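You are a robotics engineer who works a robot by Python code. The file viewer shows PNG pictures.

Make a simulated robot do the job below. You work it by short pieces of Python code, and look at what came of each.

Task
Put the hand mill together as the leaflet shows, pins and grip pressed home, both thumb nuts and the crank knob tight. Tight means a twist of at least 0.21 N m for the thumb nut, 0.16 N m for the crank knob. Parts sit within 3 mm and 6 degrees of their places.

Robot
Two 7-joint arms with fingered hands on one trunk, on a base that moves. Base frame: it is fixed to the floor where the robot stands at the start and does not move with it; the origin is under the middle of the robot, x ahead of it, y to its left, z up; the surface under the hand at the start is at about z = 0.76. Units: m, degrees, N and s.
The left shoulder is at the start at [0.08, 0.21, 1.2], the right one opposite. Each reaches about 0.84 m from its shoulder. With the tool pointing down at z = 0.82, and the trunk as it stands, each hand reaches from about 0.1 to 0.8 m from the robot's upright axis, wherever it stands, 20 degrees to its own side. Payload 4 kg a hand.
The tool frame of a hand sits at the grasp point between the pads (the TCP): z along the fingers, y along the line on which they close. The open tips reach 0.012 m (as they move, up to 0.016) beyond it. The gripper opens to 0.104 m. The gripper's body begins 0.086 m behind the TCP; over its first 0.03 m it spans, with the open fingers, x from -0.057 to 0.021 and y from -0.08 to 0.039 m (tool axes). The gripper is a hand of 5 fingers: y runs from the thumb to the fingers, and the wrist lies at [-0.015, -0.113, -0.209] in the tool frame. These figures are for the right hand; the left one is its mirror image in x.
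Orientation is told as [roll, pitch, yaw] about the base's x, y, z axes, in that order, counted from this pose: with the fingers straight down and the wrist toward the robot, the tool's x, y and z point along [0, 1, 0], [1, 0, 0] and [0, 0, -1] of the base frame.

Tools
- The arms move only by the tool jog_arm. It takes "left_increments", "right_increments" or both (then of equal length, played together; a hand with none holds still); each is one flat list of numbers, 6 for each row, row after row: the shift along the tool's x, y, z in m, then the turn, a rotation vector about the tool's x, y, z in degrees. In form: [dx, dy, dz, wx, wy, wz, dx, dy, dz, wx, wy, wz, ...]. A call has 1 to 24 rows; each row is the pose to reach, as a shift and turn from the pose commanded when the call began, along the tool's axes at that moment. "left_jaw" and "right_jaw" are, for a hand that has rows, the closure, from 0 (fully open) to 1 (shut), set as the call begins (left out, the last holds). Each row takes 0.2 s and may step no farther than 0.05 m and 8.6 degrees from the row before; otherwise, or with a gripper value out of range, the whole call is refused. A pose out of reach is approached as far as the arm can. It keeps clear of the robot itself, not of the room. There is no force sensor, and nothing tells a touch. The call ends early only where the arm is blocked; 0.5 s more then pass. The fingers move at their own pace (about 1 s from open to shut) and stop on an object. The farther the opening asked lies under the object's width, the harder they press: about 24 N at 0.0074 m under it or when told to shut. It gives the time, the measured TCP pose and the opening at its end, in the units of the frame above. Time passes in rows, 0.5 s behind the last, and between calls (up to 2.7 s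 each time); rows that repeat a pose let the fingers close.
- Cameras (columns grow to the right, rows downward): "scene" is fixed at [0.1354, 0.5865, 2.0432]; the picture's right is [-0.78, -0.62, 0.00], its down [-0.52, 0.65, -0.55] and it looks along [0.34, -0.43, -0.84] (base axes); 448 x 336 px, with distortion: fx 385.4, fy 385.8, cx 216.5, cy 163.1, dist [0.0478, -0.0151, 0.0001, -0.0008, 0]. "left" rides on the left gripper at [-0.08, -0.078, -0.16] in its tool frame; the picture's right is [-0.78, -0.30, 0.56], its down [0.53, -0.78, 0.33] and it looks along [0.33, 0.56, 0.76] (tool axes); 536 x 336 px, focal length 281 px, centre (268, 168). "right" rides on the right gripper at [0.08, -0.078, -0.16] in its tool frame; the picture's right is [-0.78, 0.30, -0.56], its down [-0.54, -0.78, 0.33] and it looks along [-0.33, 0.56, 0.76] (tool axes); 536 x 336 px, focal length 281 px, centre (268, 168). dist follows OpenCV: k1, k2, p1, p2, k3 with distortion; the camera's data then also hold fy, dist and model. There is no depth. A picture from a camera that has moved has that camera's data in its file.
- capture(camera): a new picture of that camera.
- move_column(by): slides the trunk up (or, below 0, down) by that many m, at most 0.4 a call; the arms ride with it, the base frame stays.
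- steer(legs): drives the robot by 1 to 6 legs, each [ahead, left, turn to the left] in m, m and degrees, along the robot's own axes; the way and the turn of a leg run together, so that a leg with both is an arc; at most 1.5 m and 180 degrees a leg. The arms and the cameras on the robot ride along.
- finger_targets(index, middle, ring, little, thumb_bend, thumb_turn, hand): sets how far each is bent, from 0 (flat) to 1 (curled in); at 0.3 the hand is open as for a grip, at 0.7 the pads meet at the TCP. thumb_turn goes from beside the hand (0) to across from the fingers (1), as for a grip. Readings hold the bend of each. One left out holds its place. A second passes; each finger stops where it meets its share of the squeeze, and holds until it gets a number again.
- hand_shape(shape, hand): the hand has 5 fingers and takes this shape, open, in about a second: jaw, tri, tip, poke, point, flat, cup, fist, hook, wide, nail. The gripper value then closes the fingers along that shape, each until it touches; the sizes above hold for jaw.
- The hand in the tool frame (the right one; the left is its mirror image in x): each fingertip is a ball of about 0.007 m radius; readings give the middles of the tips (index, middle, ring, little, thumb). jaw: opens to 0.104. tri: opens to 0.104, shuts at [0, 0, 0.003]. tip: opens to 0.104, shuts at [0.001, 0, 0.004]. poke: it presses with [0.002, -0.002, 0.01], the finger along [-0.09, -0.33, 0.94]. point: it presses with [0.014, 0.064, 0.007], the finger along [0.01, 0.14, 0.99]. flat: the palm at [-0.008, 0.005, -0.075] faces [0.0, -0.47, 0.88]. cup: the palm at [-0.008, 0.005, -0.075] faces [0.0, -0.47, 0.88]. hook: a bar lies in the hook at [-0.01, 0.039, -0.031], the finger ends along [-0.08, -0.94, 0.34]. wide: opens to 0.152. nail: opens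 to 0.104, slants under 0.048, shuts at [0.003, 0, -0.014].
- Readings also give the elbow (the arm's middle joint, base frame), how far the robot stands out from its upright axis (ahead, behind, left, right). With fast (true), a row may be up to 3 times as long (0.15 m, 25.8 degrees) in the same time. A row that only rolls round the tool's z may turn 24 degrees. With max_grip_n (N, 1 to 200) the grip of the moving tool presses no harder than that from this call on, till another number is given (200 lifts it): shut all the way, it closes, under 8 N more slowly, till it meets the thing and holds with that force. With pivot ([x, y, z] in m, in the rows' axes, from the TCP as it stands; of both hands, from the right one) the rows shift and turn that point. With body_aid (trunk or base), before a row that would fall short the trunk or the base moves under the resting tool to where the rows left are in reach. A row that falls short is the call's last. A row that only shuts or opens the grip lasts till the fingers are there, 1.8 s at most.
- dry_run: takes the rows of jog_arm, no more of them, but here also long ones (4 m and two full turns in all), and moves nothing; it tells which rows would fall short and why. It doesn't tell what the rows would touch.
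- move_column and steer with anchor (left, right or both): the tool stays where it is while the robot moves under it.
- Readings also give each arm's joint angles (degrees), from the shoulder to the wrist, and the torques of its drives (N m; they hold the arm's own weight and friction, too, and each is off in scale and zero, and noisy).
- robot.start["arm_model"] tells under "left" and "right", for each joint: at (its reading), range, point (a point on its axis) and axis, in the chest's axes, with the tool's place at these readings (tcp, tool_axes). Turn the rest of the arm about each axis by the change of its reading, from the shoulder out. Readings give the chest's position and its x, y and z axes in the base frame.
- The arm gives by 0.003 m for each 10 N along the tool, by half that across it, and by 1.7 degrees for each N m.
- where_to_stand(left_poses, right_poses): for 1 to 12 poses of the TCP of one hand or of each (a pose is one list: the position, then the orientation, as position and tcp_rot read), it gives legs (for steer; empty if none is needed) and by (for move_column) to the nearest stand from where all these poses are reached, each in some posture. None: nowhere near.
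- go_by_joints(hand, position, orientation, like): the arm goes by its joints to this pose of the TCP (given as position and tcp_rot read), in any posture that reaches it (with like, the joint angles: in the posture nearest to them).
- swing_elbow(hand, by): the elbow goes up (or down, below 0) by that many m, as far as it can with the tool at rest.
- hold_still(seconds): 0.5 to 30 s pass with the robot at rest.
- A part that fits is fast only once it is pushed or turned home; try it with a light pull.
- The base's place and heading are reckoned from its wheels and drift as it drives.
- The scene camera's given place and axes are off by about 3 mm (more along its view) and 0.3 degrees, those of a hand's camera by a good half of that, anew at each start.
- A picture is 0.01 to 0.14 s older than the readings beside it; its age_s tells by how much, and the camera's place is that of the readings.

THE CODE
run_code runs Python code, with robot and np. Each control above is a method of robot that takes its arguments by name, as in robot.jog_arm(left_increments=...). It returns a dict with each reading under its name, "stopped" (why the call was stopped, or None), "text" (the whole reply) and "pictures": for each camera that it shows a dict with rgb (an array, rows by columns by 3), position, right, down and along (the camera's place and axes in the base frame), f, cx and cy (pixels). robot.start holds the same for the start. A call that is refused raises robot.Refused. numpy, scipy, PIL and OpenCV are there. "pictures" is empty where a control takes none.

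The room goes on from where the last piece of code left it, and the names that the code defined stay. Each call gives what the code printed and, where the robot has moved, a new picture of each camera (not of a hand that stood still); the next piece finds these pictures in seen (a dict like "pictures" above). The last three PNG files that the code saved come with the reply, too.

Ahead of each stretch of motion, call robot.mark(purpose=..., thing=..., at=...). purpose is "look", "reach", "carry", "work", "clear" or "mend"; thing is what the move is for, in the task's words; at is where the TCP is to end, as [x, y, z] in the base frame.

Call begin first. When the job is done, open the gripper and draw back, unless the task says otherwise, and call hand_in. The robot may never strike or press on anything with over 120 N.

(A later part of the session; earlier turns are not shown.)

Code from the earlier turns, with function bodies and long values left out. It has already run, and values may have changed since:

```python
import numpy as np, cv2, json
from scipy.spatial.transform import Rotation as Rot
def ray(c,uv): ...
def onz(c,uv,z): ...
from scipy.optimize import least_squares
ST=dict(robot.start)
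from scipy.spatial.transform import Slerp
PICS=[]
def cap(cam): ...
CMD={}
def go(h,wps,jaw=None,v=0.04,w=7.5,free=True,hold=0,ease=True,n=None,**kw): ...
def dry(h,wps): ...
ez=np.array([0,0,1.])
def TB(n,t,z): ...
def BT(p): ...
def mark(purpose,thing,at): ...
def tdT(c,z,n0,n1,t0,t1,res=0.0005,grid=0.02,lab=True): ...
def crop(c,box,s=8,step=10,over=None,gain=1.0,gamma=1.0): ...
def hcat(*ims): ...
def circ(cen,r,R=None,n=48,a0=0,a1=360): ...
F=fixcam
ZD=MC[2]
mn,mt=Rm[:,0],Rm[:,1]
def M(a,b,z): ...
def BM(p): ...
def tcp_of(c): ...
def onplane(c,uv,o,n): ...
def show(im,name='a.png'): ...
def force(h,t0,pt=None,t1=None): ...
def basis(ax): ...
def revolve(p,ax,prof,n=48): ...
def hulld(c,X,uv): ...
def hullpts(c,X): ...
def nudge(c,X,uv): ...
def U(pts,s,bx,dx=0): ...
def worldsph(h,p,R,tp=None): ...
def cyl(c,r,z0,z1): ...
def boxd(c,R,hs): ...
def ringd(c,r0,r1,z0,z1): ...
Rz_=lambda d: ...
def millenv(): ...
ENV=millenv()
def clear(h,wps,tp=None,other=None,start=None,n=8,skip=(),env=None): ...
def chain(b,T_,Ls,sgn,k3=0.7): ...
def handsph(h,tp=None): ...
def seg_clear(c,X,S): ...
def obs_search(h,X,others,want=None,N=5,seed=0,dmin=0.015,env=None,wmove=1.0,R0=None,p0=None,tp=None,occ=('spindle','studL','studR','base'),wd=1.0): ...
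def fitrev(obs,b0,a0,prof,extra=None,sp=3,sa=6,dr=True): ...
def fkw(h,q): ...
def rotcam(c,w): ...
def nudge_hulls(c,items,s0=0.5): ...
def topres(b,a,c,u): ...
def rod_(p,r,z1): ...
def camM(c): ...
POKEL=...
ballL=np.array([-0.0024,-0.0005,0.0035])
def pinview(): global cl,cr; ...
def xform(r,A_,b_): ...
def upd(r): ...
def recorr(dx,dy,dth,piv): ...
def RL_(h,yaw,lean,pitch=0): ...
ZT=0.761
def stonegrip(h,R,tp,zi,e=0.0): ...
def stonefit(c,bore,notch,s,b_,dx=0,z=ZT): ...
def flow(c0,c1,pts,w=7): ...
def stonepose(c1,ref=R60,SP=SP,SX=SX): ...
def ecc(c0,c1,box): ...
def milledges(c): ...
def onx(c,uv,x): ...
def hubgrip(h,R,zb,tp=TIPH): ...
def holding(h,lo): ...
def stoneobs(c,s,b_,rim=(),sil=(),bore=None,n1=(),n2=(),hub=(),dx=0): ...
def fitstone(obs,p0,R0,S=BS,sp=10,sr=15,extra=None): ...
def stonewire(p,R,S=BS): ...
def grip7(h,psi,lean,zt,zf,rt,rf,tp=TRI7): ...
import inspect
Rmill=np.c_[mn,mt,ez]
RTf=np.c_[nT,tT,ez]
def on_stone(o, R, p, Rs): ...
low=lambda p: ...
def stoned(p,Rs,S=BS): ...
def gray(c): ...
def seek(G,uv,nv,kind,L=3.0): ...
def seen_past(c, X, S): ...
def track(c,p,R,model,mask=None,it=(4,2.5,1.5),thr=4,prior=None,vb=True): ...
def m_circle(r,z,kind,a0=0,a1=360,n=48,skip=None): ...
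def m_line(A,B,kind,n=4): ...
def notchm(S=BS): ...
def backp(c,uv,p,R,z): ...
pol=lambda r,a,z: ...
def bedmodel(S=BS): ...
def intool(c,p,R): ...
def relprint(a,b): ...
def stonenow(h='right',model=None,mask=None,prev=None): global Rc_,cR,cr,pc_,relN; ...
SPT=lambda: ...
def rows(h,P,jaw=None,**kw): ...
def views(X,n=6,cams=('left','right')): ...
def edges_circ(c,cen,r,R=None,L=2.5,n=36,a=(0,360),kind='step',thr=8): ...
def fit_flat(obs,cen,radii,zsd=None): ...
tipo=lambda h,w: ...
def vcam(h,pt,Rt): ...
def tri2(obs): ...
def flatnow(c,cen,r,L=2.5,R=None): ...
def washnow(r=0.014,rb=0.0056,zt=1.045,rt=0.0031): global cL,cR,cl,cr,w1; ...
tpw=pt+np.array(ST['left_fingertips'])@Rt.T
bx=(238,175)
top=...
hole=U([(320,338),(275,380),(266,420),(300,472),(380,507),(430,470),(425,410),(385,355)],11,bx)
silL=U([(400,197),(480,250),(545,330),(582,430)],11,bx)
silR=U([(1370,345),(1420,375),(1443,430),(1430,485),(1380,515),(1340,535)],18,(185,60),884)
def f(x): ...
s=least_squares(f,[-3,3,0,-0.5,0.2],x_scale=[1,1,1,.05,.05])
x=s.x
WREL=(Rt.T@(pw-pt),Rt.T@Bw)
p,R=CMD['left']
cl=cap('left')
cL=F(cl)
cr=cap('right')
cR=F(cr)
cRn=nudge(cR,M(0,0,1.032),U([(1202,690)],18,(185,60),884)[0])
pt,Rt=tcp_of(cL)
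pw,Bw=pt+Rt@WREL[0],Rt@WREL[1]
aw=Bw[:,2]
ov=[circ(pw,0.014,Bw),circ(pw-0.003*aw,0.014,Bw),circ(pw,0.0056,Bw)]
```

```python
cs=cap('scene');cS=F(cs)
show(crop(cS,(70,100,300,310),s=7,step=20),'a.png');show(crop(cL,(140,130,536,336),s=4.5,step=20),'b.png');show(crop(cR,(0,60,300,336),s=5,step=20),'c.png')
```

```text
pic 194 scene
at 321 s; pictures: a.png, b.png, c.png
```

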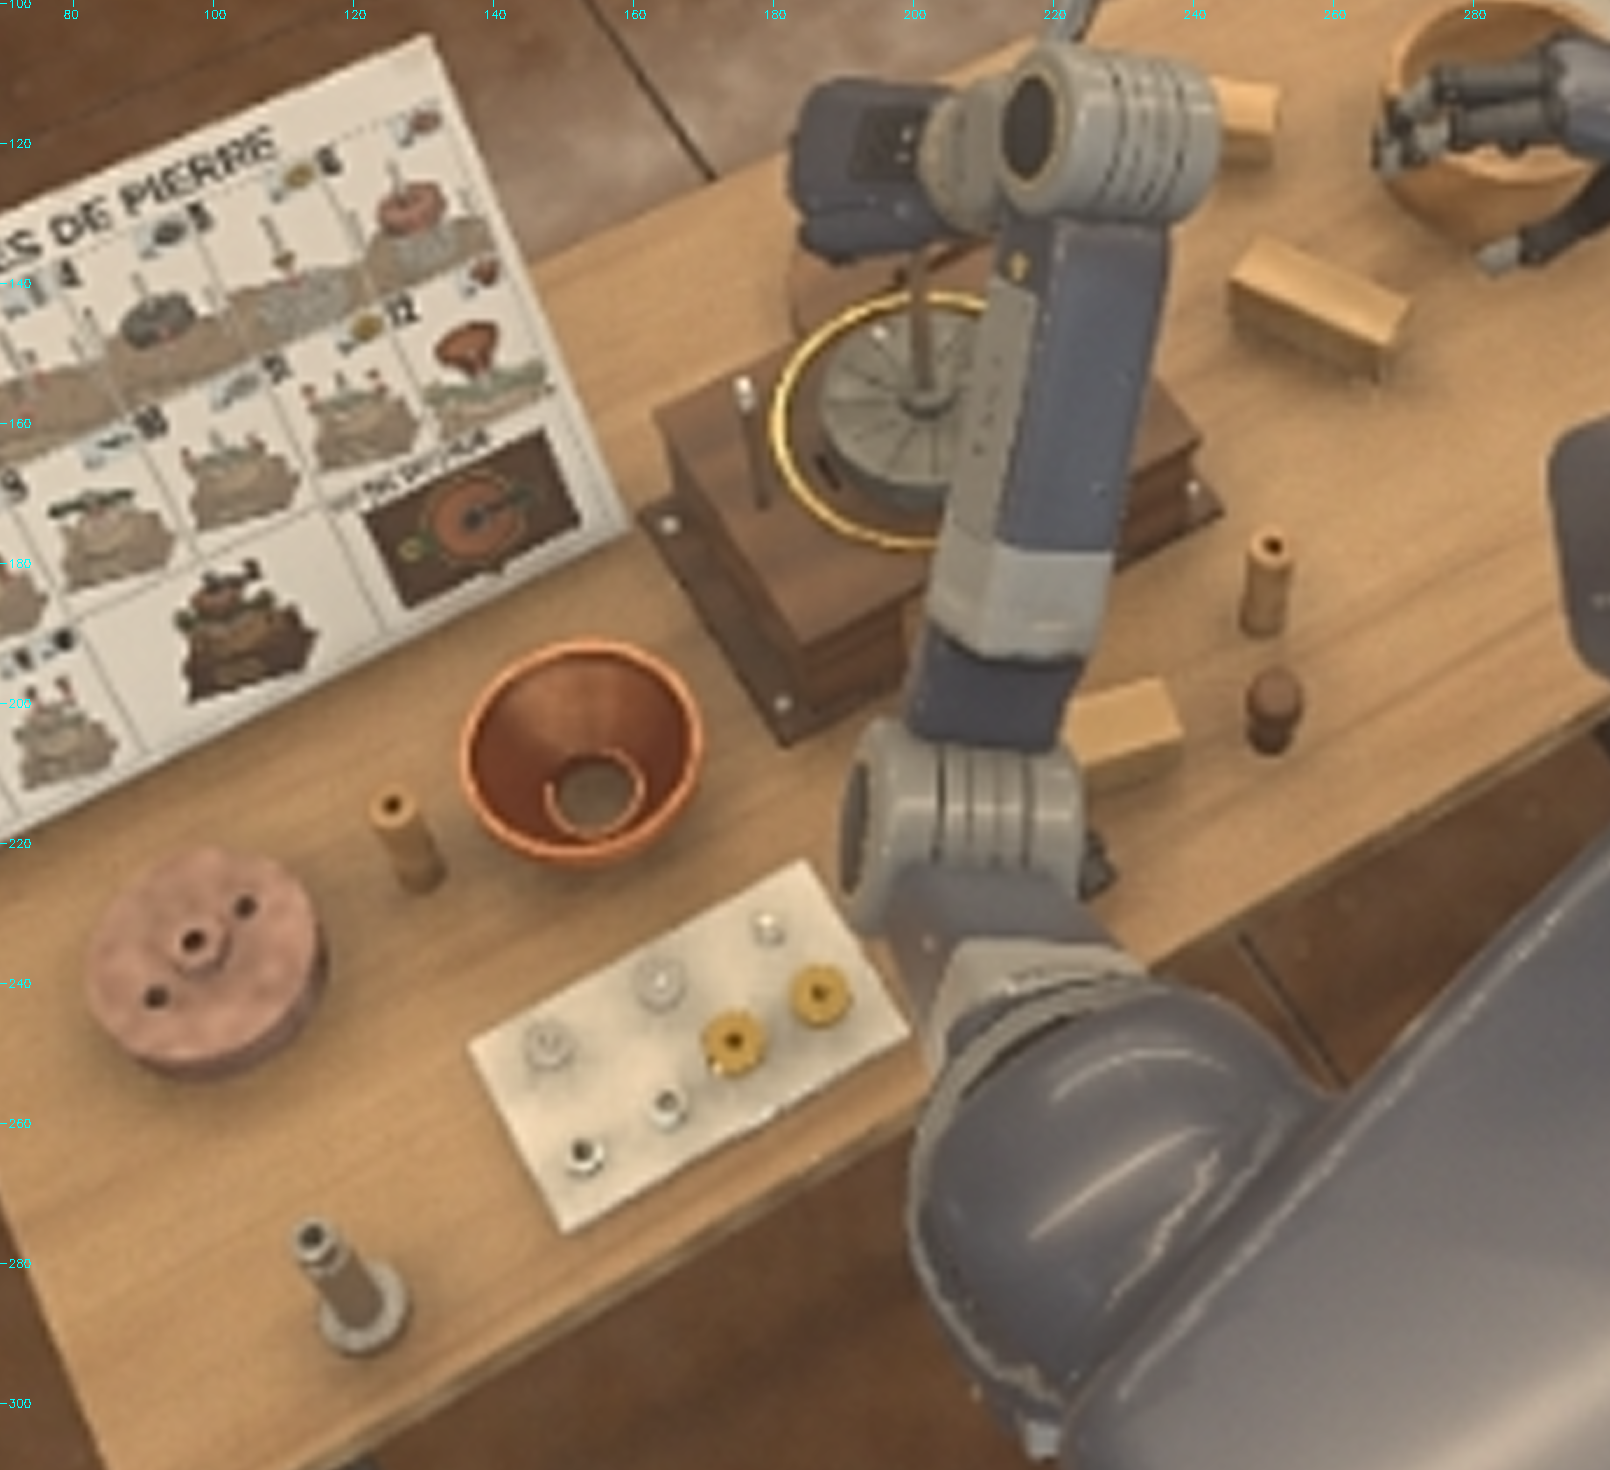

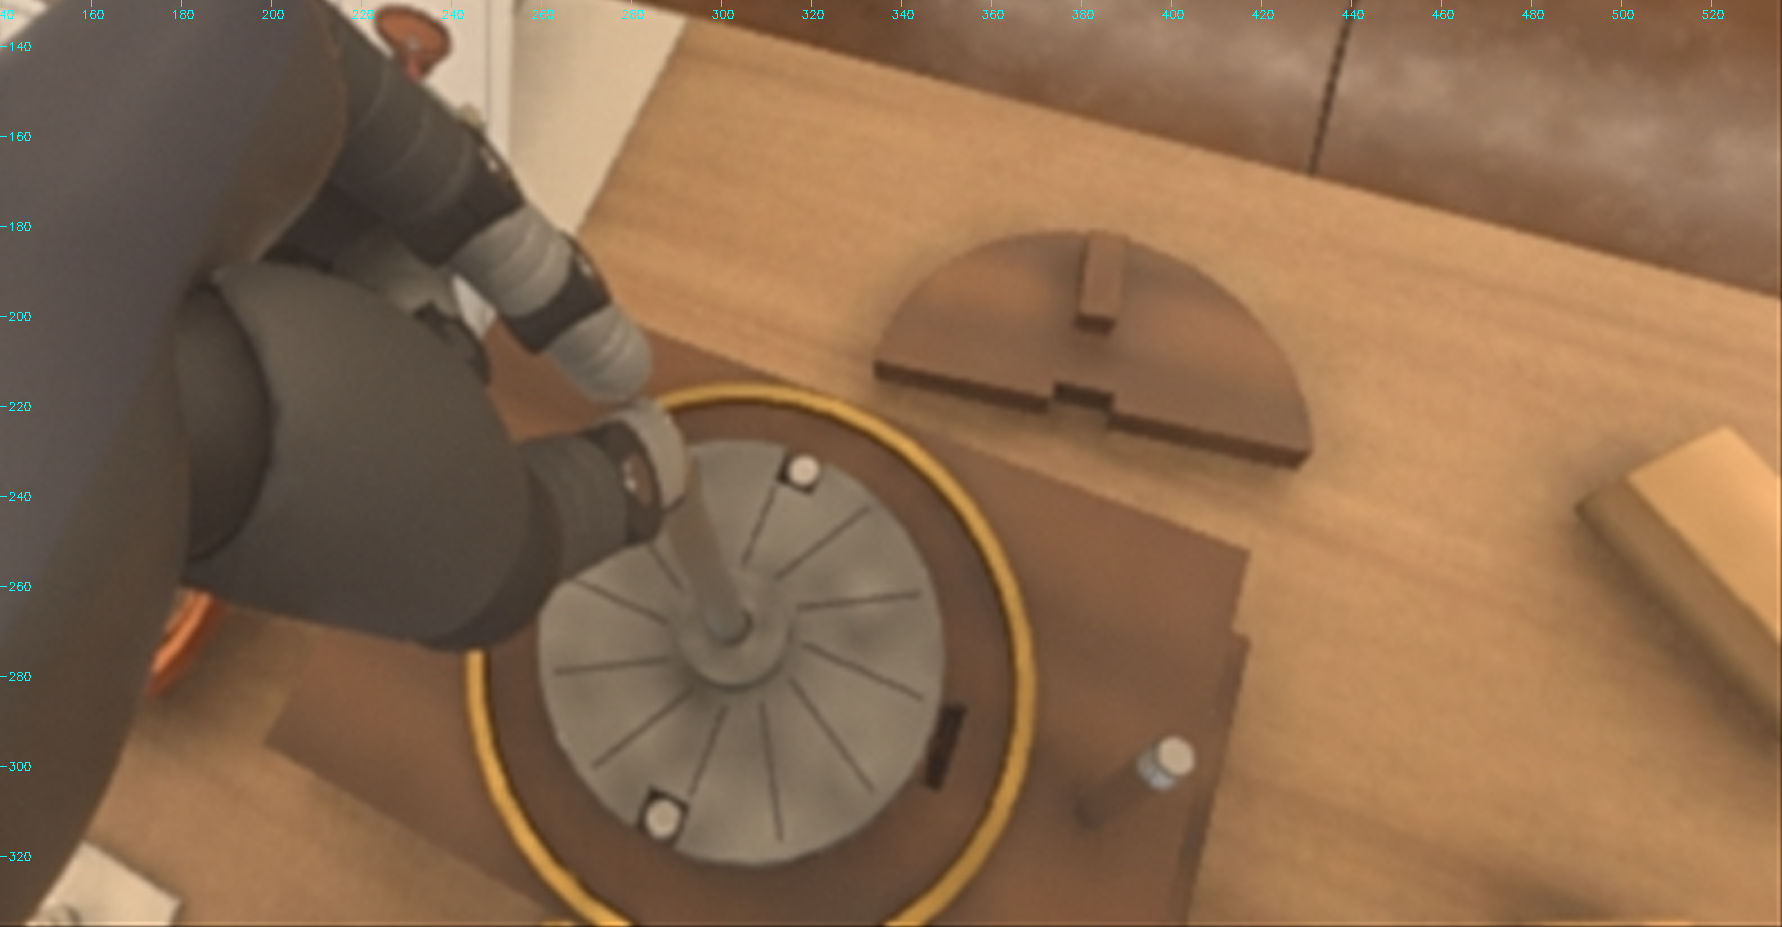

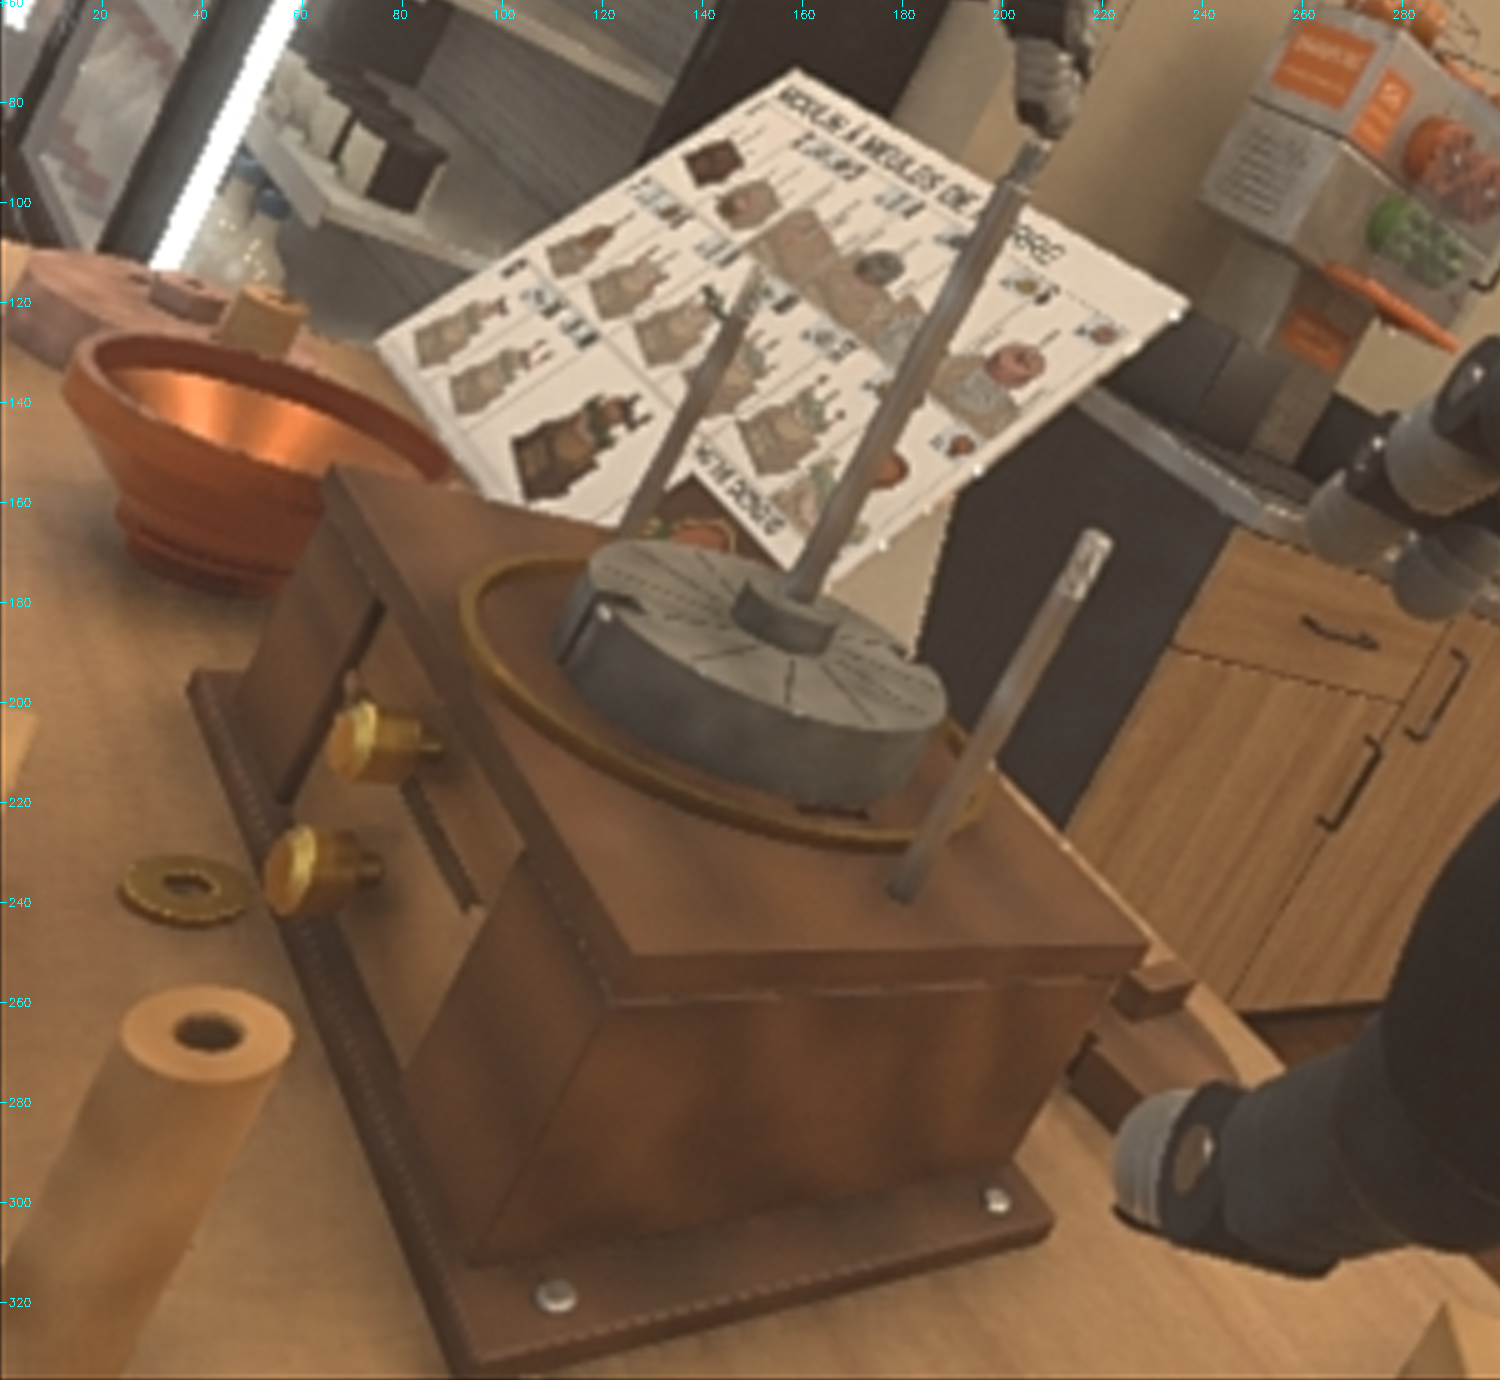

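```python
cRn=cR
wq=np.ravel(onz(cRn,U([(187,884)],5,(0,60))[0],ZT+0.003));print('washer M',BM(wq).round(4),'T',BT(wq).round(4))
for nm,uv,z in [('foot near-left',(190,680),0.768),('foot near-right',(470,1365),0.768),('screwR',(556,1292),0.771),('post top',(207,1032),0.838)]:
    print(nm,BM(np.ravel(onz(cRn,U([uv],5,(0,60))[0],z))).round(4))
show(hcat(crop(cR,(10,185,110,270),s=10,step=20,over=[circ(wq,0.014),circ(wq,0.0056)]),tdT(F(PICS[160]),0.793,0.40,0.56,0.14,0.36,res=0.0003)),'a.png')
for k in ('knobs','block','base','knob'):
    g=np.array([[M(a,b,z) for z in np.arange(0.76,0.87,0.002)] for a in np.arange(-0.26,0.0,0.002) for b in np.arange(-0.14,0.14,0.002)]).reshape(-1,3);ins=g[ENV[k](g)<=0];q=np.c_[(ins-M(0,0,0))@mn,(ins-M(0,0,0))@mt,ins[:,2]];print(k,q.min(0).round(3),q.max(0).round(3))
```

```text
washer M [-0.1031  0.0281  0.764 ] T [0.5253 0.2676 0.764 ]
foot near-left [-0.0873  0.1302  0.768 ]
foot near-right [-0.084  -0.1405  0.768 ]
screwR [-0.064  -0.1298  0.771 ]
post top [-0.1492 -0.1193  0.838 ]
knobs [-0.1  -0.01  0.78] [-0.08   0.01   0.838]
block [-0.196 -0.044  0.762] [-0.142  0.06   0.792]
base [-0.082 -0.12   0.762] [-0.002  0.118  0.852]
knob [-0.252  0.026  0.76 ] [-0.214  0.064  0.792]
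at 321 s; pictures: a.png
```

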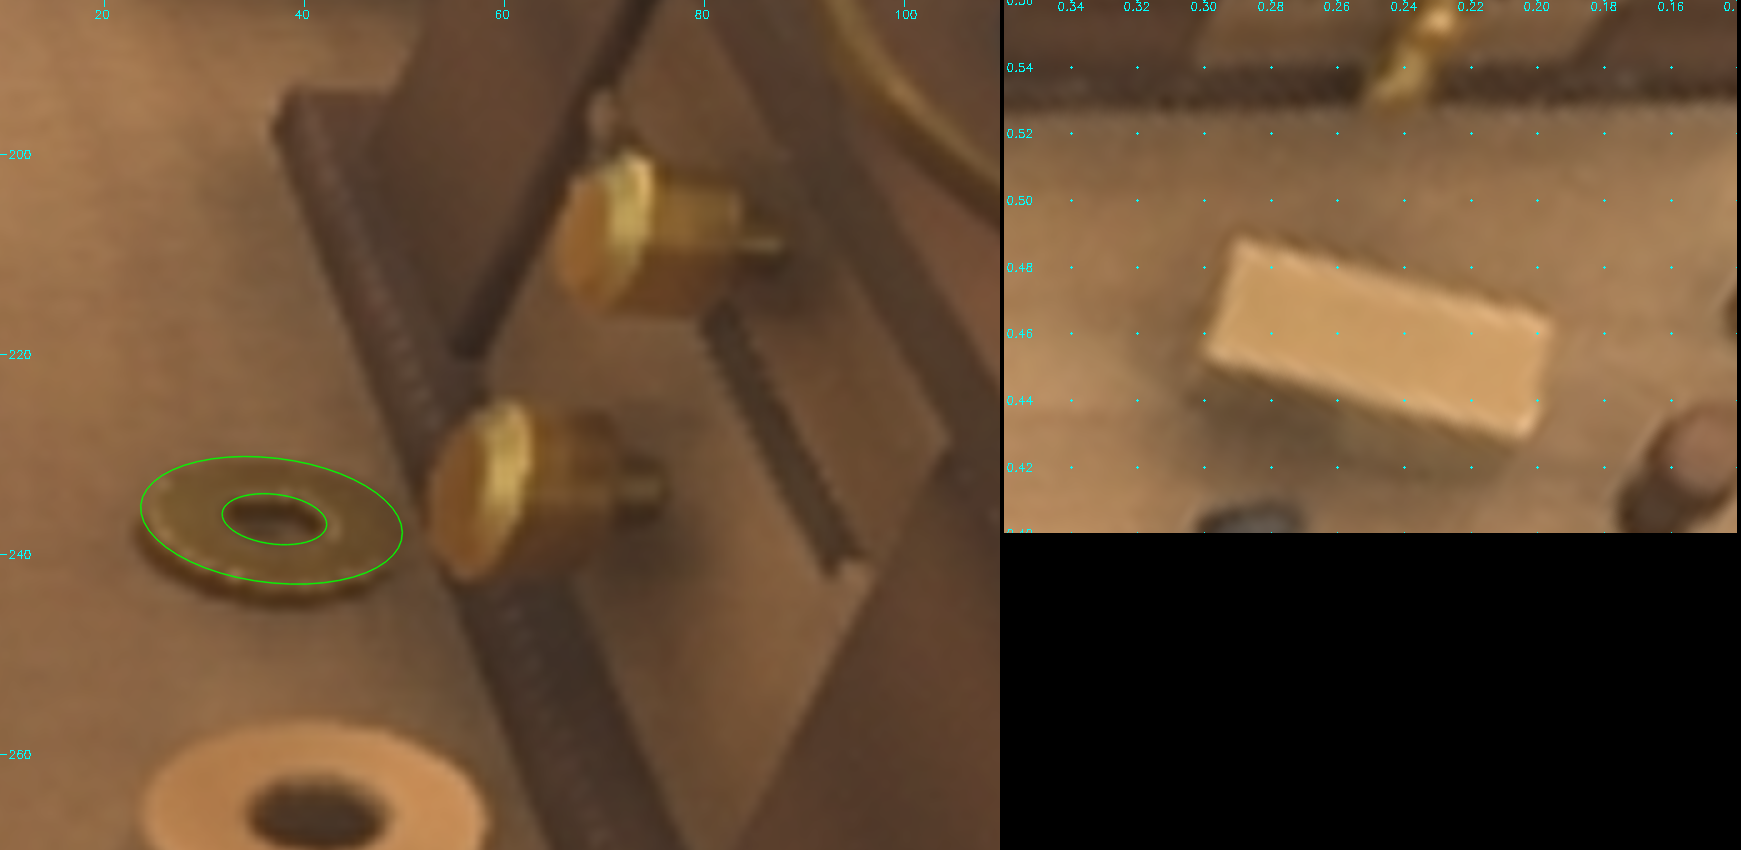

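```python
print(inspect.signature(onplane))
for uv in [(68.3,208),(55.7,235)]:
    d=ray(cR,uv);d=np.ravel(d[1] if isinstance(d,tuple) else d);o=np.asarray(cR['position']);k=((M(0,0,0)-o)@mt)/(d@mt);print(BM(o+k*d).round(4))
nails=[(k,c['cam'],h,np.array(c[h+'_tips']).round(4).tolist()) for k,c in (PICS.items() if hasattr(PICS,'items') else enumerate(PICS)) for h in ('left','right') if c['cam']==h and np.array(c[h+'_tips'])[0,2]<-0.003 and np.array(c[h+'_tips'])[0,2]>-0.03]
for x in nails[:20]: print(x)
```

```text
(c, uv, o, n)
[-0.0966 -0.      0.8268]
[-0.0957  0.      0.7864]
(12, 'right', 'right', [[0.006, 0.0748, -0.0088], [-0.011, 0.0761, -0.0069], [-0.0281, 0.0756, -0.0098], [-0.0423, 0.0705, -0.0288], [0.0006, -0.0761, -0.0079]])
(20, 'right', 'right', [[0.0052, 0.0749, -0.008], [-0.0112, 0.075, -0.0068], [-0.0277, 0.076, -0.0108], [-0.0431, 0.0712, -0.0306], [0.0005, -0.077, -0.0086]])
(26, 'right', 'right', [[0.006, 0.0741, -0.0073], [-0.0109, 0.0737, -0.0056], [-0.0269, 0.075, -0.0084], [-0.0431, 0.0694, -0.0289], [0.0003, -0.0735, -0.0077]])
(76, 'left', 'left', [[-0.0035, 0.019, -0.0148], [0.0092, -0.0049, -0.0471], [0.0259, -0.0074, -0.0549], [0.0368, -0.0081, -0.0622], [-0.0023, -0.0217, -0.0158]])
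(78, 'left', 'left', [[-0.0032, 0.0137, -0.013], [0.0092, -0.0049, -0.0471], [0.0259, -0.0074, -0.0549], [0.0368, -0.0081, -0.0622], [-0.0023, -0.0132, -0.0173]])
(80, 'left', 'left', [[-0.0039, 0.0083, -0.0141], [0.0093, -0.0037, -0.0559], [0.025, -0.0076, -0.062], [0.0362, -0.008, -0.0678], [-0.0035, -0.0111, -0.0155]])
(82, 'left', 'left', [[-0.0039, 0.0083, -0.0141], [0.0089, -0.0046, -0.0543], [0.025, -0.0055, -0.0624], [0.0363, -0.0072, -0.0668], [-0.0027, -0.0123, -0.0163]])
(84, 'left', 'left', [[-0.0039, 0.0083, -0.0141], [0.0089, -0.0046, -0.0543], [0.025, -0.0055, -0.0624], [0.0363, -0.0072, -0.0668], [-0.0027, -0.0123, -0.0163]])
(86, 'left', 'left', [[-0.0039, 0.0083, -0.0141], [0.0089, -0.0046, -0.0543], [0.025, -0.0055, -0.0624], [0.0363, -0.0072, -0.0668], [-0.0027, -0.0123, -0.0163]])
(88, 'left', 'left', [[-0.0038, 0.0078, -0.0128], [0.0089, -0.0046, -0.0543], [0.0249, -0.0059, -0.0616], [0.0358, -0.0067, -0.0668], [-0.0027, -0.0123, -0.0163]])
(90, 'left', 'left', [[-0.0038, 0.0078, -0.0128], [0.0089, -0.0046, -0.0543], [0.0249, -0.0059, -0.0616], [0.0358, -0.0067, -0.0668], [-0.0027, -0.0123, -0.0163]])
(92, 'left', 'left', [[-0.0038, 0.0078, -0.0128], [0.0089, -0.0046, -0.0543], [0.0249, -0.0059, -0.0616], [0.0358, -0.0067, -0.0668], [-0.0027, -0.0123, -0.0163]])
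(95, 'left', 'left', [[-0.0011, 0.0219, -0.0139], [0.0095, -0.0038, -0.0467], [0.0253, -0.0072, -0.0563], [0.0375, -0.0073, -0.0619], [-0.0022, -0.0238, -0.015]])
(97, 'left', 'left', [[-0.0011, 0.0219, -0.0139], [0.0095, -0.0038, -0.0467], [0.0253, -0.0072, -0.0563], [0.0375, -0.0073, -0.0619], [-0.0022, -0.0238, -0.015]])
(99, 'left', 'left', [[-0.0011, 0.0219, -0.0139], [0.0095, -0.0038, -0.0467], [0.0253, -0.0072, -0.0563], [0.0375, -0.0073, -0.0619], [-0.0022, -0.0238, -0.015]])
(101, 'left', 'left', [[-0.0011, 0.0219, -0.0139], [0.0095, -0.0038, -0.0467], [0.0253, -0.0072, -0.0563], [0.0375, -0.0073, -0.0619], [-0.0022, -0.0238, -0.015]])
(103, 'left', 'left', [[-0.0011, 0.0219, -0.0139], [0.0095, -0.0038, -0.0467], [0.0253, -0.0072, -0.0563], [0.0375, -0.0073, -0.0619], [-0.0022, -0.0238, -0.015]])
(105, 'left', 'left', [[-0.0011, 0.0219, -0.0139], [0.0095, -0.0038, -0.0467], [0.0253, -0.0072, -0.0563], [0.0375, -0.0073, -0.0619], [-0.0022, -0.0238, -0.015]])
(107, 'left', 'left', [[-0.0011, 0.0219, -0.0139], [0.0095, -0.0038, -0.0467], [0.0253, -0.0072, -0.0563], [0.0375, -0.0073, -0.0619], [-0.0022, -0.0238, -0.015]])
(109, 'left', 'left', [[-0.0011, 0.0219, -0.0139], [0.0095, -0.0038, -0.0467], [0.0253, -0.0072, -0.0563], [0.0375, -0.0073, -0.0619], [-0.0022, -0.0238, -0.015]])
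at 321 s; pictures: none, as the robot has not moved
```

```python
for k in (75,77,79,81,94,96,98,100,102):
    c=PICS[k];print(k,c['cam'],np.array(c['left_tips'])[[0,4]].round(4).tolist(), np.round(np.linalg.norm(F(c)['position']-np.array(c['left_pose'][0])),3) if 0 else '')
ims=[crop(F(PICS[k]),(215,150,325,270),s=6,step=20,gamma=0.7) for k in (76,95)]
def tipsw(k,h='left'):
    c=F(PICS[k]);return c
show(hcat(*ims),'a.png')
print(PICS[77]['left_pose'])
```

```text
75 right [[-0.0021, 0.0059, 0.0035], [-0.0003, -0.007, 0.0035]] 
77 right [[-0.0035, 0.019, -0.0148], [-0.0023, -0.0217, -0.0158]] 
79 right [[-0.0032, 0.0137, -0.013], [-0.0023, -0.0132, -0.0173]] 
81 right [[-0.0039, 0.0083, -0.0141], [-0.0035, -0.0111, -0.0155]] 
94 scene [[-0.0038, 0.0078, -0.0128], [-0.0027, -0.0123, -0.0163]] 
96 right [[-0.0011, 0.0219, -0.0139], [-0.0022, -0.0238, -0.015]] 
98 right [[-0.0011, 0.0219, -0.0139], [-0.0022, -0.0238, -0.015]] 
100 right [[-0.0011, 0.0219, -0.0139], [-0.0022, -0.0238, -0.015]] 
102 right [[-0.0011, 0.0219, -0.0139], [-0.0022, -0.0238, -0.015]] 
(array([0.6295, 0.0476, 0.8755]), array([[-0.279 ,  0.9603, -0.0022],
       [ 0.9603,  0.279 ,  0.0012],
       [ 0.0017, -0.0017, -1.    ]]))
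at 321 s; pictures: a.png
```

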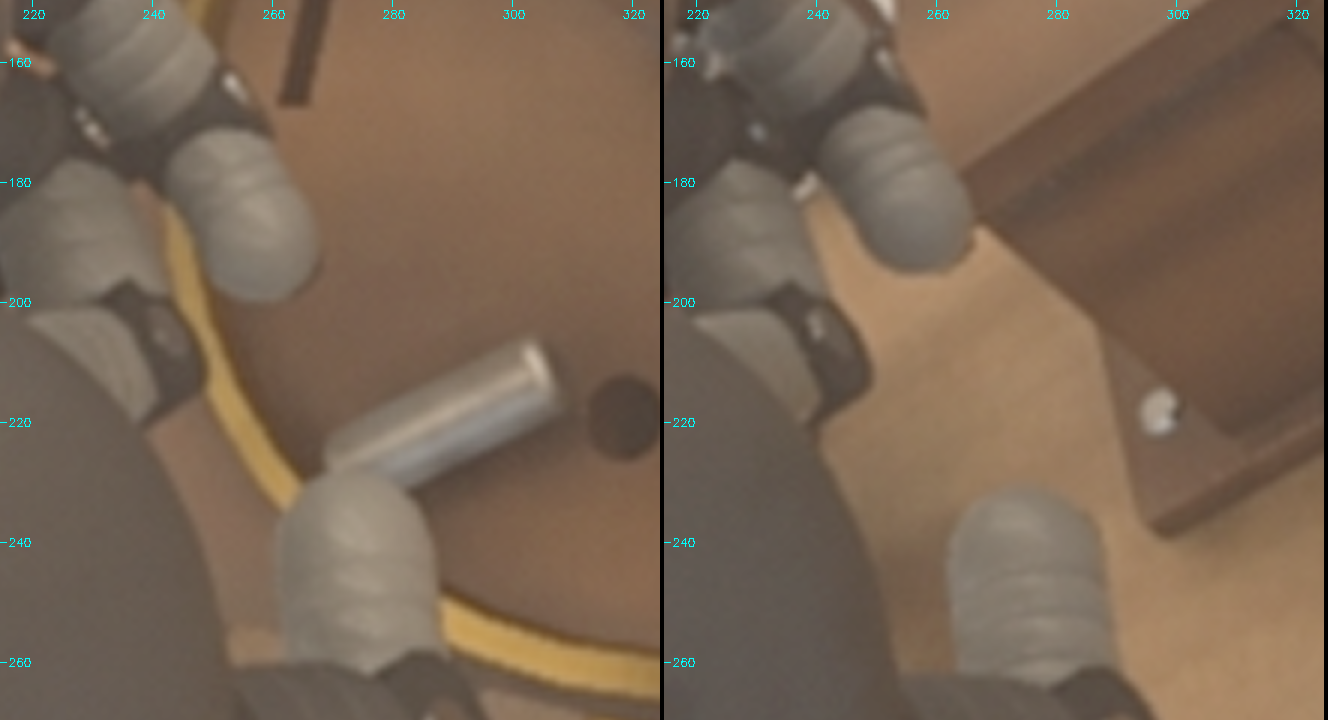

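```python
def capsd(A,B,r):
    def f(P):
        u=np.clip((P-A)@(B-A)/((B-A)@(B-A)),0,1);return np.linalg.norm(P-(A+u[:,None]*(B-A)),axis=1)-r
    return f
def cyla(A,ax,r,L):
    def f(P):
        z=(P-A)@ax;a=np.linalg.norm(P-A-z[:,None]*ax,axis=1)-r;b=np.maximum(-z,z-L)
        return np.hypot(np.maximum(a,0),np.maximum(b,0))+np.minimum(np.maximum(a,b),0)
    return f
k1,k2=cyla(M(-0.0966,0,0.8268),mn,0.009,0.02),cyla(M(-0.0962,0,0.7864),mn,0.009,0.02)
ENV['knobs']=lambda P:np.minimum(k1(P),k2(P))
ENV['foot']=boxd(M(0,0,0.766),Rmill,np.array([0.0855,0.14,0.005]))
ENV['block']=boxd(TB(0.4585,0.2475,0.777),Rz_(-14.5)@RTf,np.array([0.018,0.049,0.016]))
nailt=lambda h,w:np.array([[0.002,w/2+0.005,-0.0142],[-0.0092,-0.0045,-0.047],[-0.0256,-0.0073,-0.0555],[-0.037,-0.008,-0.062],[0.0022,-w/2-0.007,-0.0155]])*([1,1,1] if h=='right' else [-1,1,1])
def nailpose(h,X,R,w=0.038):
    """X: the thing's middle on the surface"""
    tp=nailt(h,w);return X+0.009*ez-R@((tp[0]+tp[4])/2),R
Xw=wq*[1,1,0]+ZT*ez
for h,psis in (('left',(55,65,75,85)),('right',(-95,-105))):
  for psi in psis:
    for lean in (0,10,18):
        R=RL_(h,psi,lean,0);p,_=nailpose(h,Xw,R);print(psi,lean,end=' ')
        clear(h,[(p,R)],tp=nailt(h,0.038),start=(p-0.05*R[:,2],R),skip=('table',),other=(TB(0.3,0.8,1.2),R))
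```

```text
55 0 left {'base': (-24, np.float64(0.25), 15), 'foot': (-7, np.float64(1.0), 18), 'ring': (-1, np.float64(0.62), 0), 'block': (1, np.float64(1.0), 41), 'knobs': (8, np.float64(1.0), 44), 'bed': (25, np.float64(0.25), 0)}
55 10 left {'base': (-20, np.float64(1.0), 15), 'foot': (-7, np.float64(1.0), 18), 'block': (-4, np.float64(1.0), 41), 'ring': (13, np.float64(0.75), 0), 'knobs': (15, np.float64(0.88), 51)}
55 18 left {'base': (-17, np.float64(1.0), 15), 'foot': (-6, np.float64(1.0), 18), 'block': (-5, np.float64(1.0), 42), 'knobs': (15, np.float64(1.0), 51), 'ring': (24, np.float64(0.88), 0)}
65 0 left {'base': (-16, np.float64(0.12), 15), 'foot': (-5, np.float64(1.0), 17), 'block': (1, np.float64(1.0), 41), 'ring': (3, np.float64(0.62), 0), 'knobs': (4, np.float64(1.0), 44), 'bed': (29, np.float64(0.25), 0)}
65 10 left {'base': (-12, np.float64(1.0), 15), 'block': (-7, np.float64(1.0), 41), 'foot': (-5, np.float64(1.0), 17), 'knobs': (11, np.float64(0.88), 51), 'ring': (17, np.float64(0.75), 0)}
65 18 left {'block': (-12, np.float64(1.0), 41), 'base': (-9, np.float64(1.0), 15), 'foot': (-5, np.float64(1.0), 17), 'knobs': (11, np.float64(1.0), 51), 'ring': (28, np.float64(0.88), 0)}
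75 0 left {'base': (-8, np.float64(0.62), 12), 'foot': (-2, np.float64(1.0), 17), 'block': (0, np.float64(1.0), 40), 'knobs': (0, np.float64(1.0), 45), 'ring': (7, np.float64(0.88), 1)}
75 10 left {'block': (-8, np.float64(1.0), 40), 'base': (-3, np.float64(1.0), 15), 'foot': (-2, np.float64(1.0), 17), 'knobs': (7, np.float64(0.88), 51), 'ring': (21, np.float64(0.75), 0)}
75 18 left {'block': (-13, np.float64(1.0), 41), 'foot': (-1, np.float64(1.0), 17), 'base': (0, np.float64(1.0), 15), 'knobs': (8, np.float64(1.0), 51)}
85 0 left {'knobs': (-6, np.float64(1.0), 45), 'base': (-4, np.float64(0.75), 0), 'block': (-2, np.float64(1.0), 39), 'foot': (4, np.float64(1.0), 17), 'ring': (7, np.float64(0.88), 44), 'studR': (25, np.float64(0.25), 56), 'bed': (26, np.float64(1.0), 56)}
85 10 left {'block': (-9, np.float64(1.0), 39), 'knobs': (3, np.float64(0.88), 51), 'foot': (5, np.float64(1.0), 17), 'base': (6, np.float64(1.0), 15), 'ring': (21, np.float64(1.0), 44)}
85 18 left {'block': (-15, np.float64(1.0), 40), 'knobs': (3, np.float64(1.0), 50), 'foot': (5, np.float64(1.0), 17), 'base': (8, np.float64(1.0), 17)}
-95 0 right {'knobs': (-13, np.float64(1.0), 0), 'studL': (-8, np.float64(0.25), 56), 'block': (-2, np.float64(1.0), 39), 'base': (-2, np.float64(0.62), 45), 'ring': (4, np.float64(0.62), 0), 'foot': (6, np.float64(1.0), 50), 'bed': (29, np.float64(0.25), 0), 'pinN': (29, np.float64(0.25), 0)}
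-95 10 right {'block': (-10, np.float64(1.0), 39), 'knobs': (-1, np.float64(1.0), 0), 'foot': (7, np.float64(1.0), 50), 'base': (7, np.float64(1.0), 49), 'ring': (18, np.float64(0.75), 0), 'studL': (19, np.float64(1.0), 56)}
-95 18 right {'block': (-13, np.float64(1.0), 41), 'knobs': (4, np.float64(0.88), 19), 'foot': (7, np.float64(1.0), 51), 'base': (9, np.float64(1.0), 49), 'ring': (28, np.float64(0.88), 0)}
-105 0 right {'studL': (-10, np.float64(0.25), 56), 'knobs': (-9, np.float64(1.0), 0), 'base': (-9, np.float64(0.62), 45), 'block': (-2, np.float64(1.0), 39), 'foot': (0, np.float64(1.0), 50), 'ring': (7, np.float64(0.88), 1)}
-105 10 right {'block': (-10, np.float64(1.0), 39), 'base': (0, np.float64(1.0), 49), 'foot': (1, np.float64(1.0), 50), 'knobs': (3, np.float64(1.0), 0), 'studL': (7, np.float64(1.0), 56), 'ring': (21, np.float64(1.0), 1)}
-105 18 right {'block': (-17, np.float64(1.0), 39), 'base': (1, np.float64(1.0), 49), 'foot': (2, np.float64(1.0), 50), 'knobs': (9, np.float64(0.88), 19), 'studL': (29, np.float64(1.0), 56)}
at 321 s; pictures: none, as the robot has not moved
```

```python
print(POKEL, ballL)
Xd=TB(0.492,0.352,ZT)
def minclear(h,poses,tp,skip=(),ex=()):
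    m=(1,None)
    for p,R in poses:
        S=worldsph(h,p,R,tp);keep=np.ones(len(S),bool);keep[list(ex)]=False
        for k,f in ENV.items():
            if k in skip: continue
            d=f(S[:,:3])-S[:,3]
            if k=='table': d=d[keep]
            if d.min()<m[0]: m=(d.min(),k,int(d.argmin()))
    return m
res=[]
for nm,tp in (('poke',np.array(POKEL)),('tip30',tipo('left',0.03)),('nail',nailt('left',0.038))):
    for psi in range(30,111,10):
        for lean in (-10,0,10,20):
            for pit in (-30,-15,0,15,30):
                R=RL_('left',psi,lean,pit);o=0.009*ez-R@tp[0]
                if (R@(tp[4]-tp[0]))[2]<0.008: continue
                m=minclear('left',[(Xw+o,R),(Xw*0.5+Xd*0.5+0.005*mn+o,R),(Xd+o,R),(Xw+o+0.03*ez,R)],tp,ex=(18,19))
                res.append((round(m[0]*1000,1),nm,psi,lean,pit,m[1:]))
for nm in ('poke','tip30','nail'): print(sorted([r for r in res if r[1]==nm],reverse=True)[:6])
```

```text
[[-0.0024, -0.0005, 0.0035], [0.009, -0.003, -0.0576], [0.025, -0.0054, -0.063], [0.037, -0.006, -0.069], [0.004, -0.005, -0.04]] [-0.0024 -0.0005  0.0035]
[(np.float64(4.7), 'poke', 90, 10, -15, ('block', 31)), (np.float64(3.4), 'poke', 70, 10, 0, ('base', 12)), (np.float64(3.4), 'poke', 50, 20, 0, ('base', 15)), (np.float64(2.4), 'poke', 100, 10, -15, ('knobs', 49)), (np.float64(2.3), 'poke', 70, 20, 30, ('block', 32)), (np.float64(2.2), 'poke', 80, 10, -15, ('block', 49))]
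[(np.float64(2.9), 'tip30', 80, 10, 15, ('block', 31)), (np.float64(2.5), 'tip30', 70, 10, 15, ('base', 12)), (np.float64(2.4), 'tip30', 90, 10, 15, ('knobs', 51)), (np.float64(0.8), 'tip30', 80, 10, 30, ('block', 31)), (np.float64(0.7), 'tip30', 60, 20, 30, ('block', 51)), (np.float64(-0.2), 'tip30', 90, 10, 30, ('block', 31))]
[(np.float64(-2.7), 'nail', 90, 0, 15, ('block', 49)), (np.float64(-4.0), 'nail', 100, 0, 30, ('block', 39)), (np.float64(-4.0), 'nail', 90, 0, 30, ('block', 39)), (np.float64(-4.7), 'nail', 80, 0, 15, ('base', 0)), (np.float64(-5.6), 'nail', 100, 0, 15, ('knobs', 46)), (np.float64(-6.9), 'nail', 60, 10, 15, ('block', 39))]
at 321 s; pictures: none, as the robot has not moved
```

```python
res=[];tp=np.array(POKEL)
for psi in range(40,101,5):
    for lean in range(4,28,3):
        for pit in range(-25,16,5):
            R=RL_('left',psi,lean,pit);o=0.009*ez-R@tp[0]
            m=minclear('left',[(Xw+o,R),(Xw+0.03*mt+o,R),(Xw+o+0.03*ez,R)],tp,ex=(18,19))
            res.append((round(float(m[0]*1000),1),psi,lean,pit,m[1:]))
print(sorted(res,reverse=True)[:14])
```

```text
[(8.0, 70, 4, -25, ('base', 15)), (7.6, 75, 4, -25, ('base', 12)), (7.6, 70, 7, -20, ('block', 31)), (7.4, 80, 7, -20, ('block', 31)), (7.4, 75, 7, -20, ('block', 31)), (7.4, 70, 7, -25, ('block', 46)), (7.2, 75, 7, -15, ('block', 31)), (7.2, 65, 7, -20, ('block', 46)), (7.1, 80, 7, -15, ('block', 31)), (7.1, 70, 7, -15, ('base', 12)), (6.9, 75, 7, -25, ('block', 32)), (6.8, 85, 7, -25, ('knobs', 45)), (6.8, 80, 7, -25, ('block', 32)), (6.7, 80, 4, -25, ('base', 12))]
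at 321 s; pictures: none, as the robot has not moved
```

```python
RP=RL_('left',72,7,-18);oP=0.009*ez-RP@np.array(POKEL)[0]
p,R=CMD['left'];sl=Slerp([0,1],Rot.from_matrix([R,RP]))
wps=[(M(-0.05,0.015,1.06),sl(0.3).as_matrix()),(M(-0.115,0.035,0.96),sl(0.8).as_matrix()),(Xw+oP+0.08*ez-0.004*mn+0.004*mt,RP),(Xw+oP+0.014*ez,RP)]
clear('left',wps,tp=POKEL);dry('left',wps+[(Xw+oP,RP),(Xd+oP,RP)])
p,R=CMD['left'];clear('left',[(p+1e-4,R)],tp=POKEL)
```

```text
left {'spindle': (6, np.float64(0.12), 19), 'base': (8, np.float64(4.0), 15), 'knobs': (13, np.float64(4.0), 19), 'foot': (15, np.float64(4.0), 19), 'table': (16, np.float64(4.0), 19), 'ring': (18, np.float64(4.0), 13), 'block': (20, np.float64(4.0), 31)}
every row is in reach
left fingertips at the last pose, as now bent (base frame): [[0.588, 0.164, 0.772], [0.559, 0.154, 0.816], [0.543, 0.161, 0.821], [0.532, 0.166, 0.825], [0.577, 0.152, 0.767]]
left {'spindle': (6, np.float64(0.12), 19)}
at 321 s; pictures: scene
```

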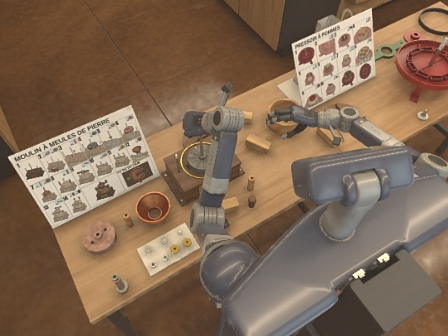

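```python
mark('mend','brass washer',Xw+oP)
upd(robot.hand_shape(shape='poke',hand='left'))
wps[2]=wps[2]+(0.035,)
go('left',wps[:3]+[wps[3]+(0.02,)],v=0.04,w=7)
print(np.array(ST['left_fingertips']))
cl=cap('left');cL=F(cl);cr=cap('right');cR=F(cr);pt,Rt=tcp_of(cL);ball=pt+Rt@np.array(ST['left_fingertips'])[0];print(BM(ball).round(4))
show(hcat(crop(cR,(0,165,110,270),s=9,step=20,over=[circ(wq,0.014),circ(wq,0.0056),ball,hullpts(cR,revolve(ball,ez,[(0.007*np.cos(a),0.007*np.sin(a)) for a in np.linspace(-1.5,1.5,9)]))]),crop(cL,(200,140,340,280),s=6.5,step=20,over=[circ(wq,0.014),circ(wq,0.0056)])),'a.png')
```

```text
left T [0.5234 0.2684 0.787 ] w 0.0 err mm [ 1.   0.4 -0.2] deg [-0.   0.   0.1] t 326.2
[[-0.0024  0.0013  0.003 ]
 [ 0.0096 -0.0035 -0.0469]
 [ 0.0249 -0.0073 -0.055 ]
 [ 0.038  -0.0081 -0.0609]
 [-0.0061 -0.0033 -0.041 ]]
pic 195 left
pic 196 right
[-0.1021  0.0294  0.7843]
at 326 s; pictures: scene, left, a.png
```

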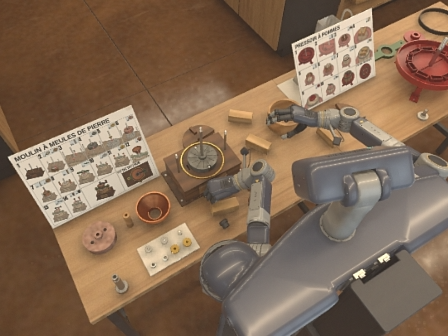

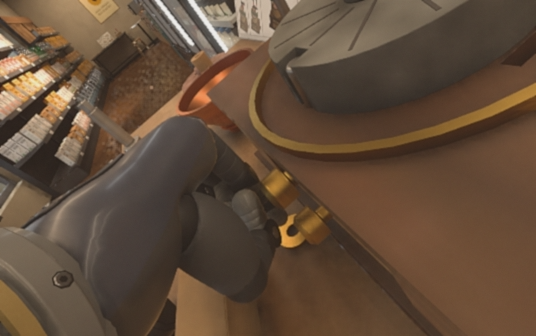

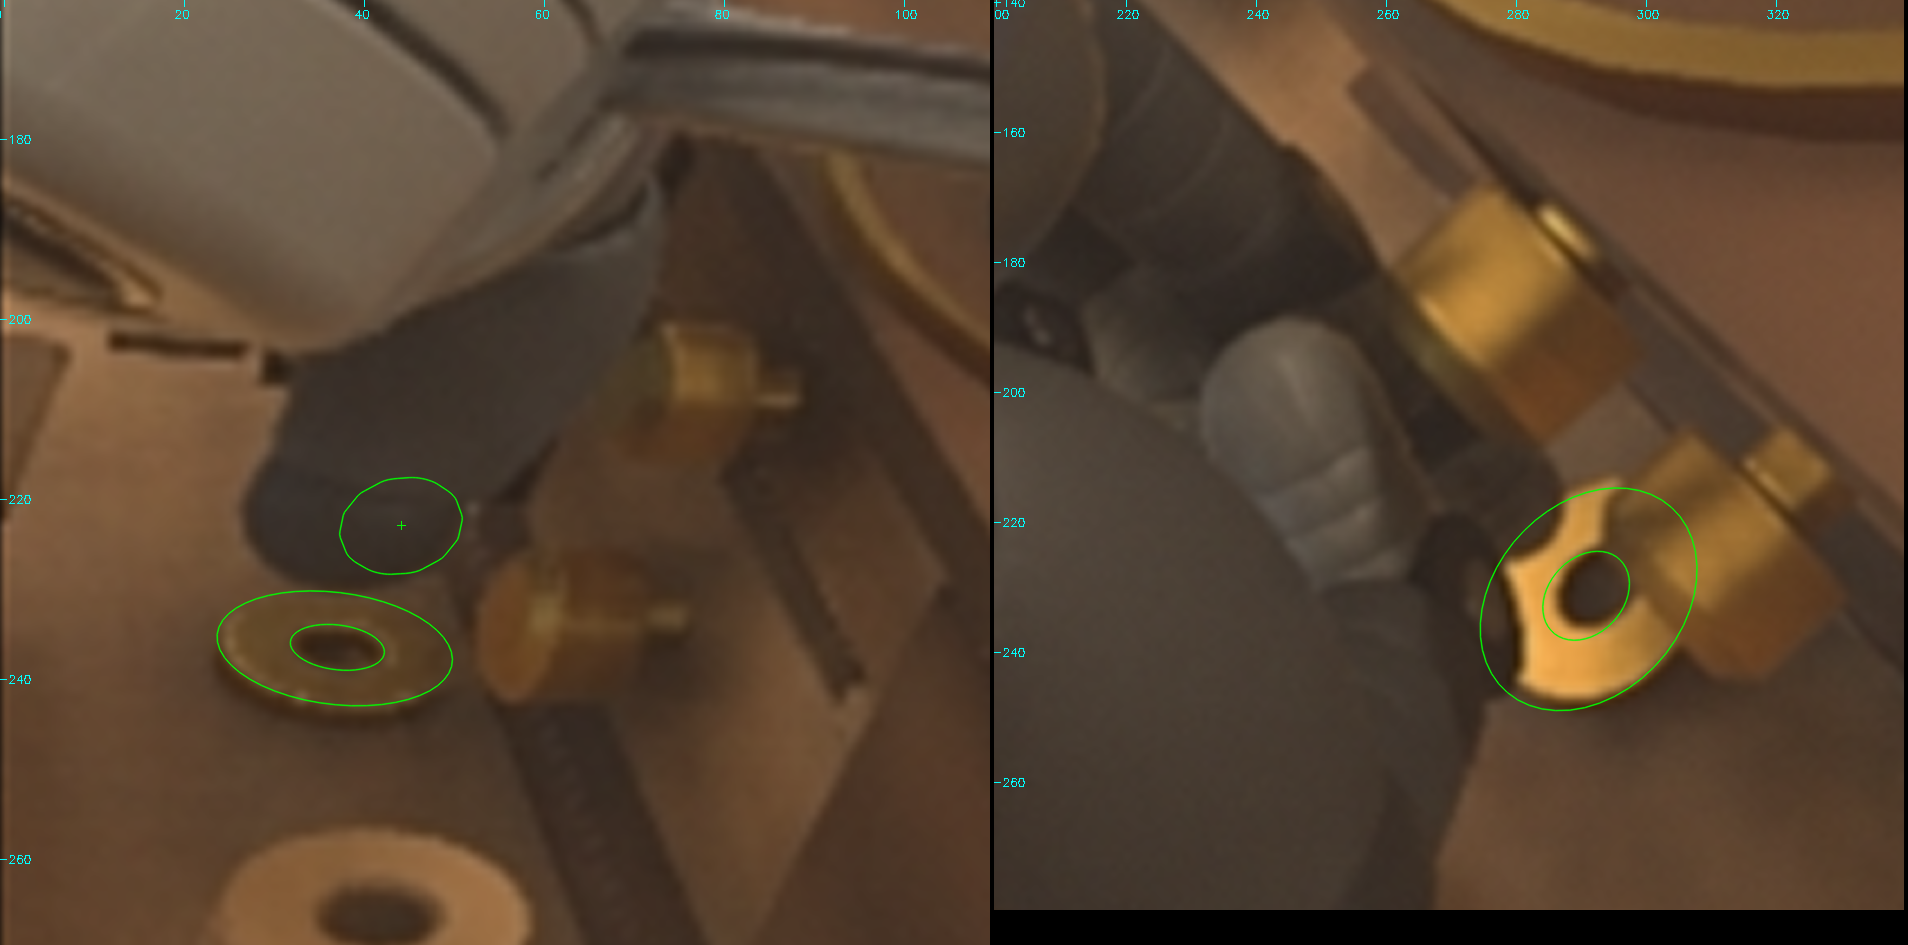

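```python
p,R=CMD['left'];TL0=list(ST['left_joint torques'])
p1=p-0.0165*ez-0.0005*mn
go('left',[(p1,R)],v=0.008);print(force('left',TL0))
dlt=(Xd-Xw)*[1,1,0]
go('left',[(p1+0.035*mt-0.006*mn,R),(p1+0.06*mt-0.018*mn,R),(p1+dlt,R)],v=0.016);print(force('left',TL0))
cl=cap('left');cL=F(cl);cr=cap('right');cR=F(cr);wd=Xd+0.003*ez
show(hcat(crop(cR,(0,135,110,270),s=7,step=20,over=[circ(wd,0.014),circ(wd,0.0056)]),crop(cL,(200,140,340,280),s=6.5,step=20,over=[circ(wd,0.014),circ(wd,0.0056)])),'a.png')
```

```text
left T [0.522  0.2672 0.773 ] w 0.0 err mm [-0.2 -0.9  2.4] deg [-0.2 -0.2 -0.1] t 327.2
(array([-0.1,  1.1, -3.5]), array([-0.1, -0.1,  0.1,  0.2, -0. ,  0. , -0.1]))
left T [0.4879 0.3524 0.7711] w 0.0 err mm [-1.  -0.1  0.5] deg [-0.1  0.   0.1] t 329.7
(array([ 0.3,  2.6, -4.1]), array([ 1.6,  3.1,  0.5, -1.1,  0. , -0.1, -0. ]))
pic 197 left
pic 198 right
at 330 s; pictures: scene, left, a.png
```

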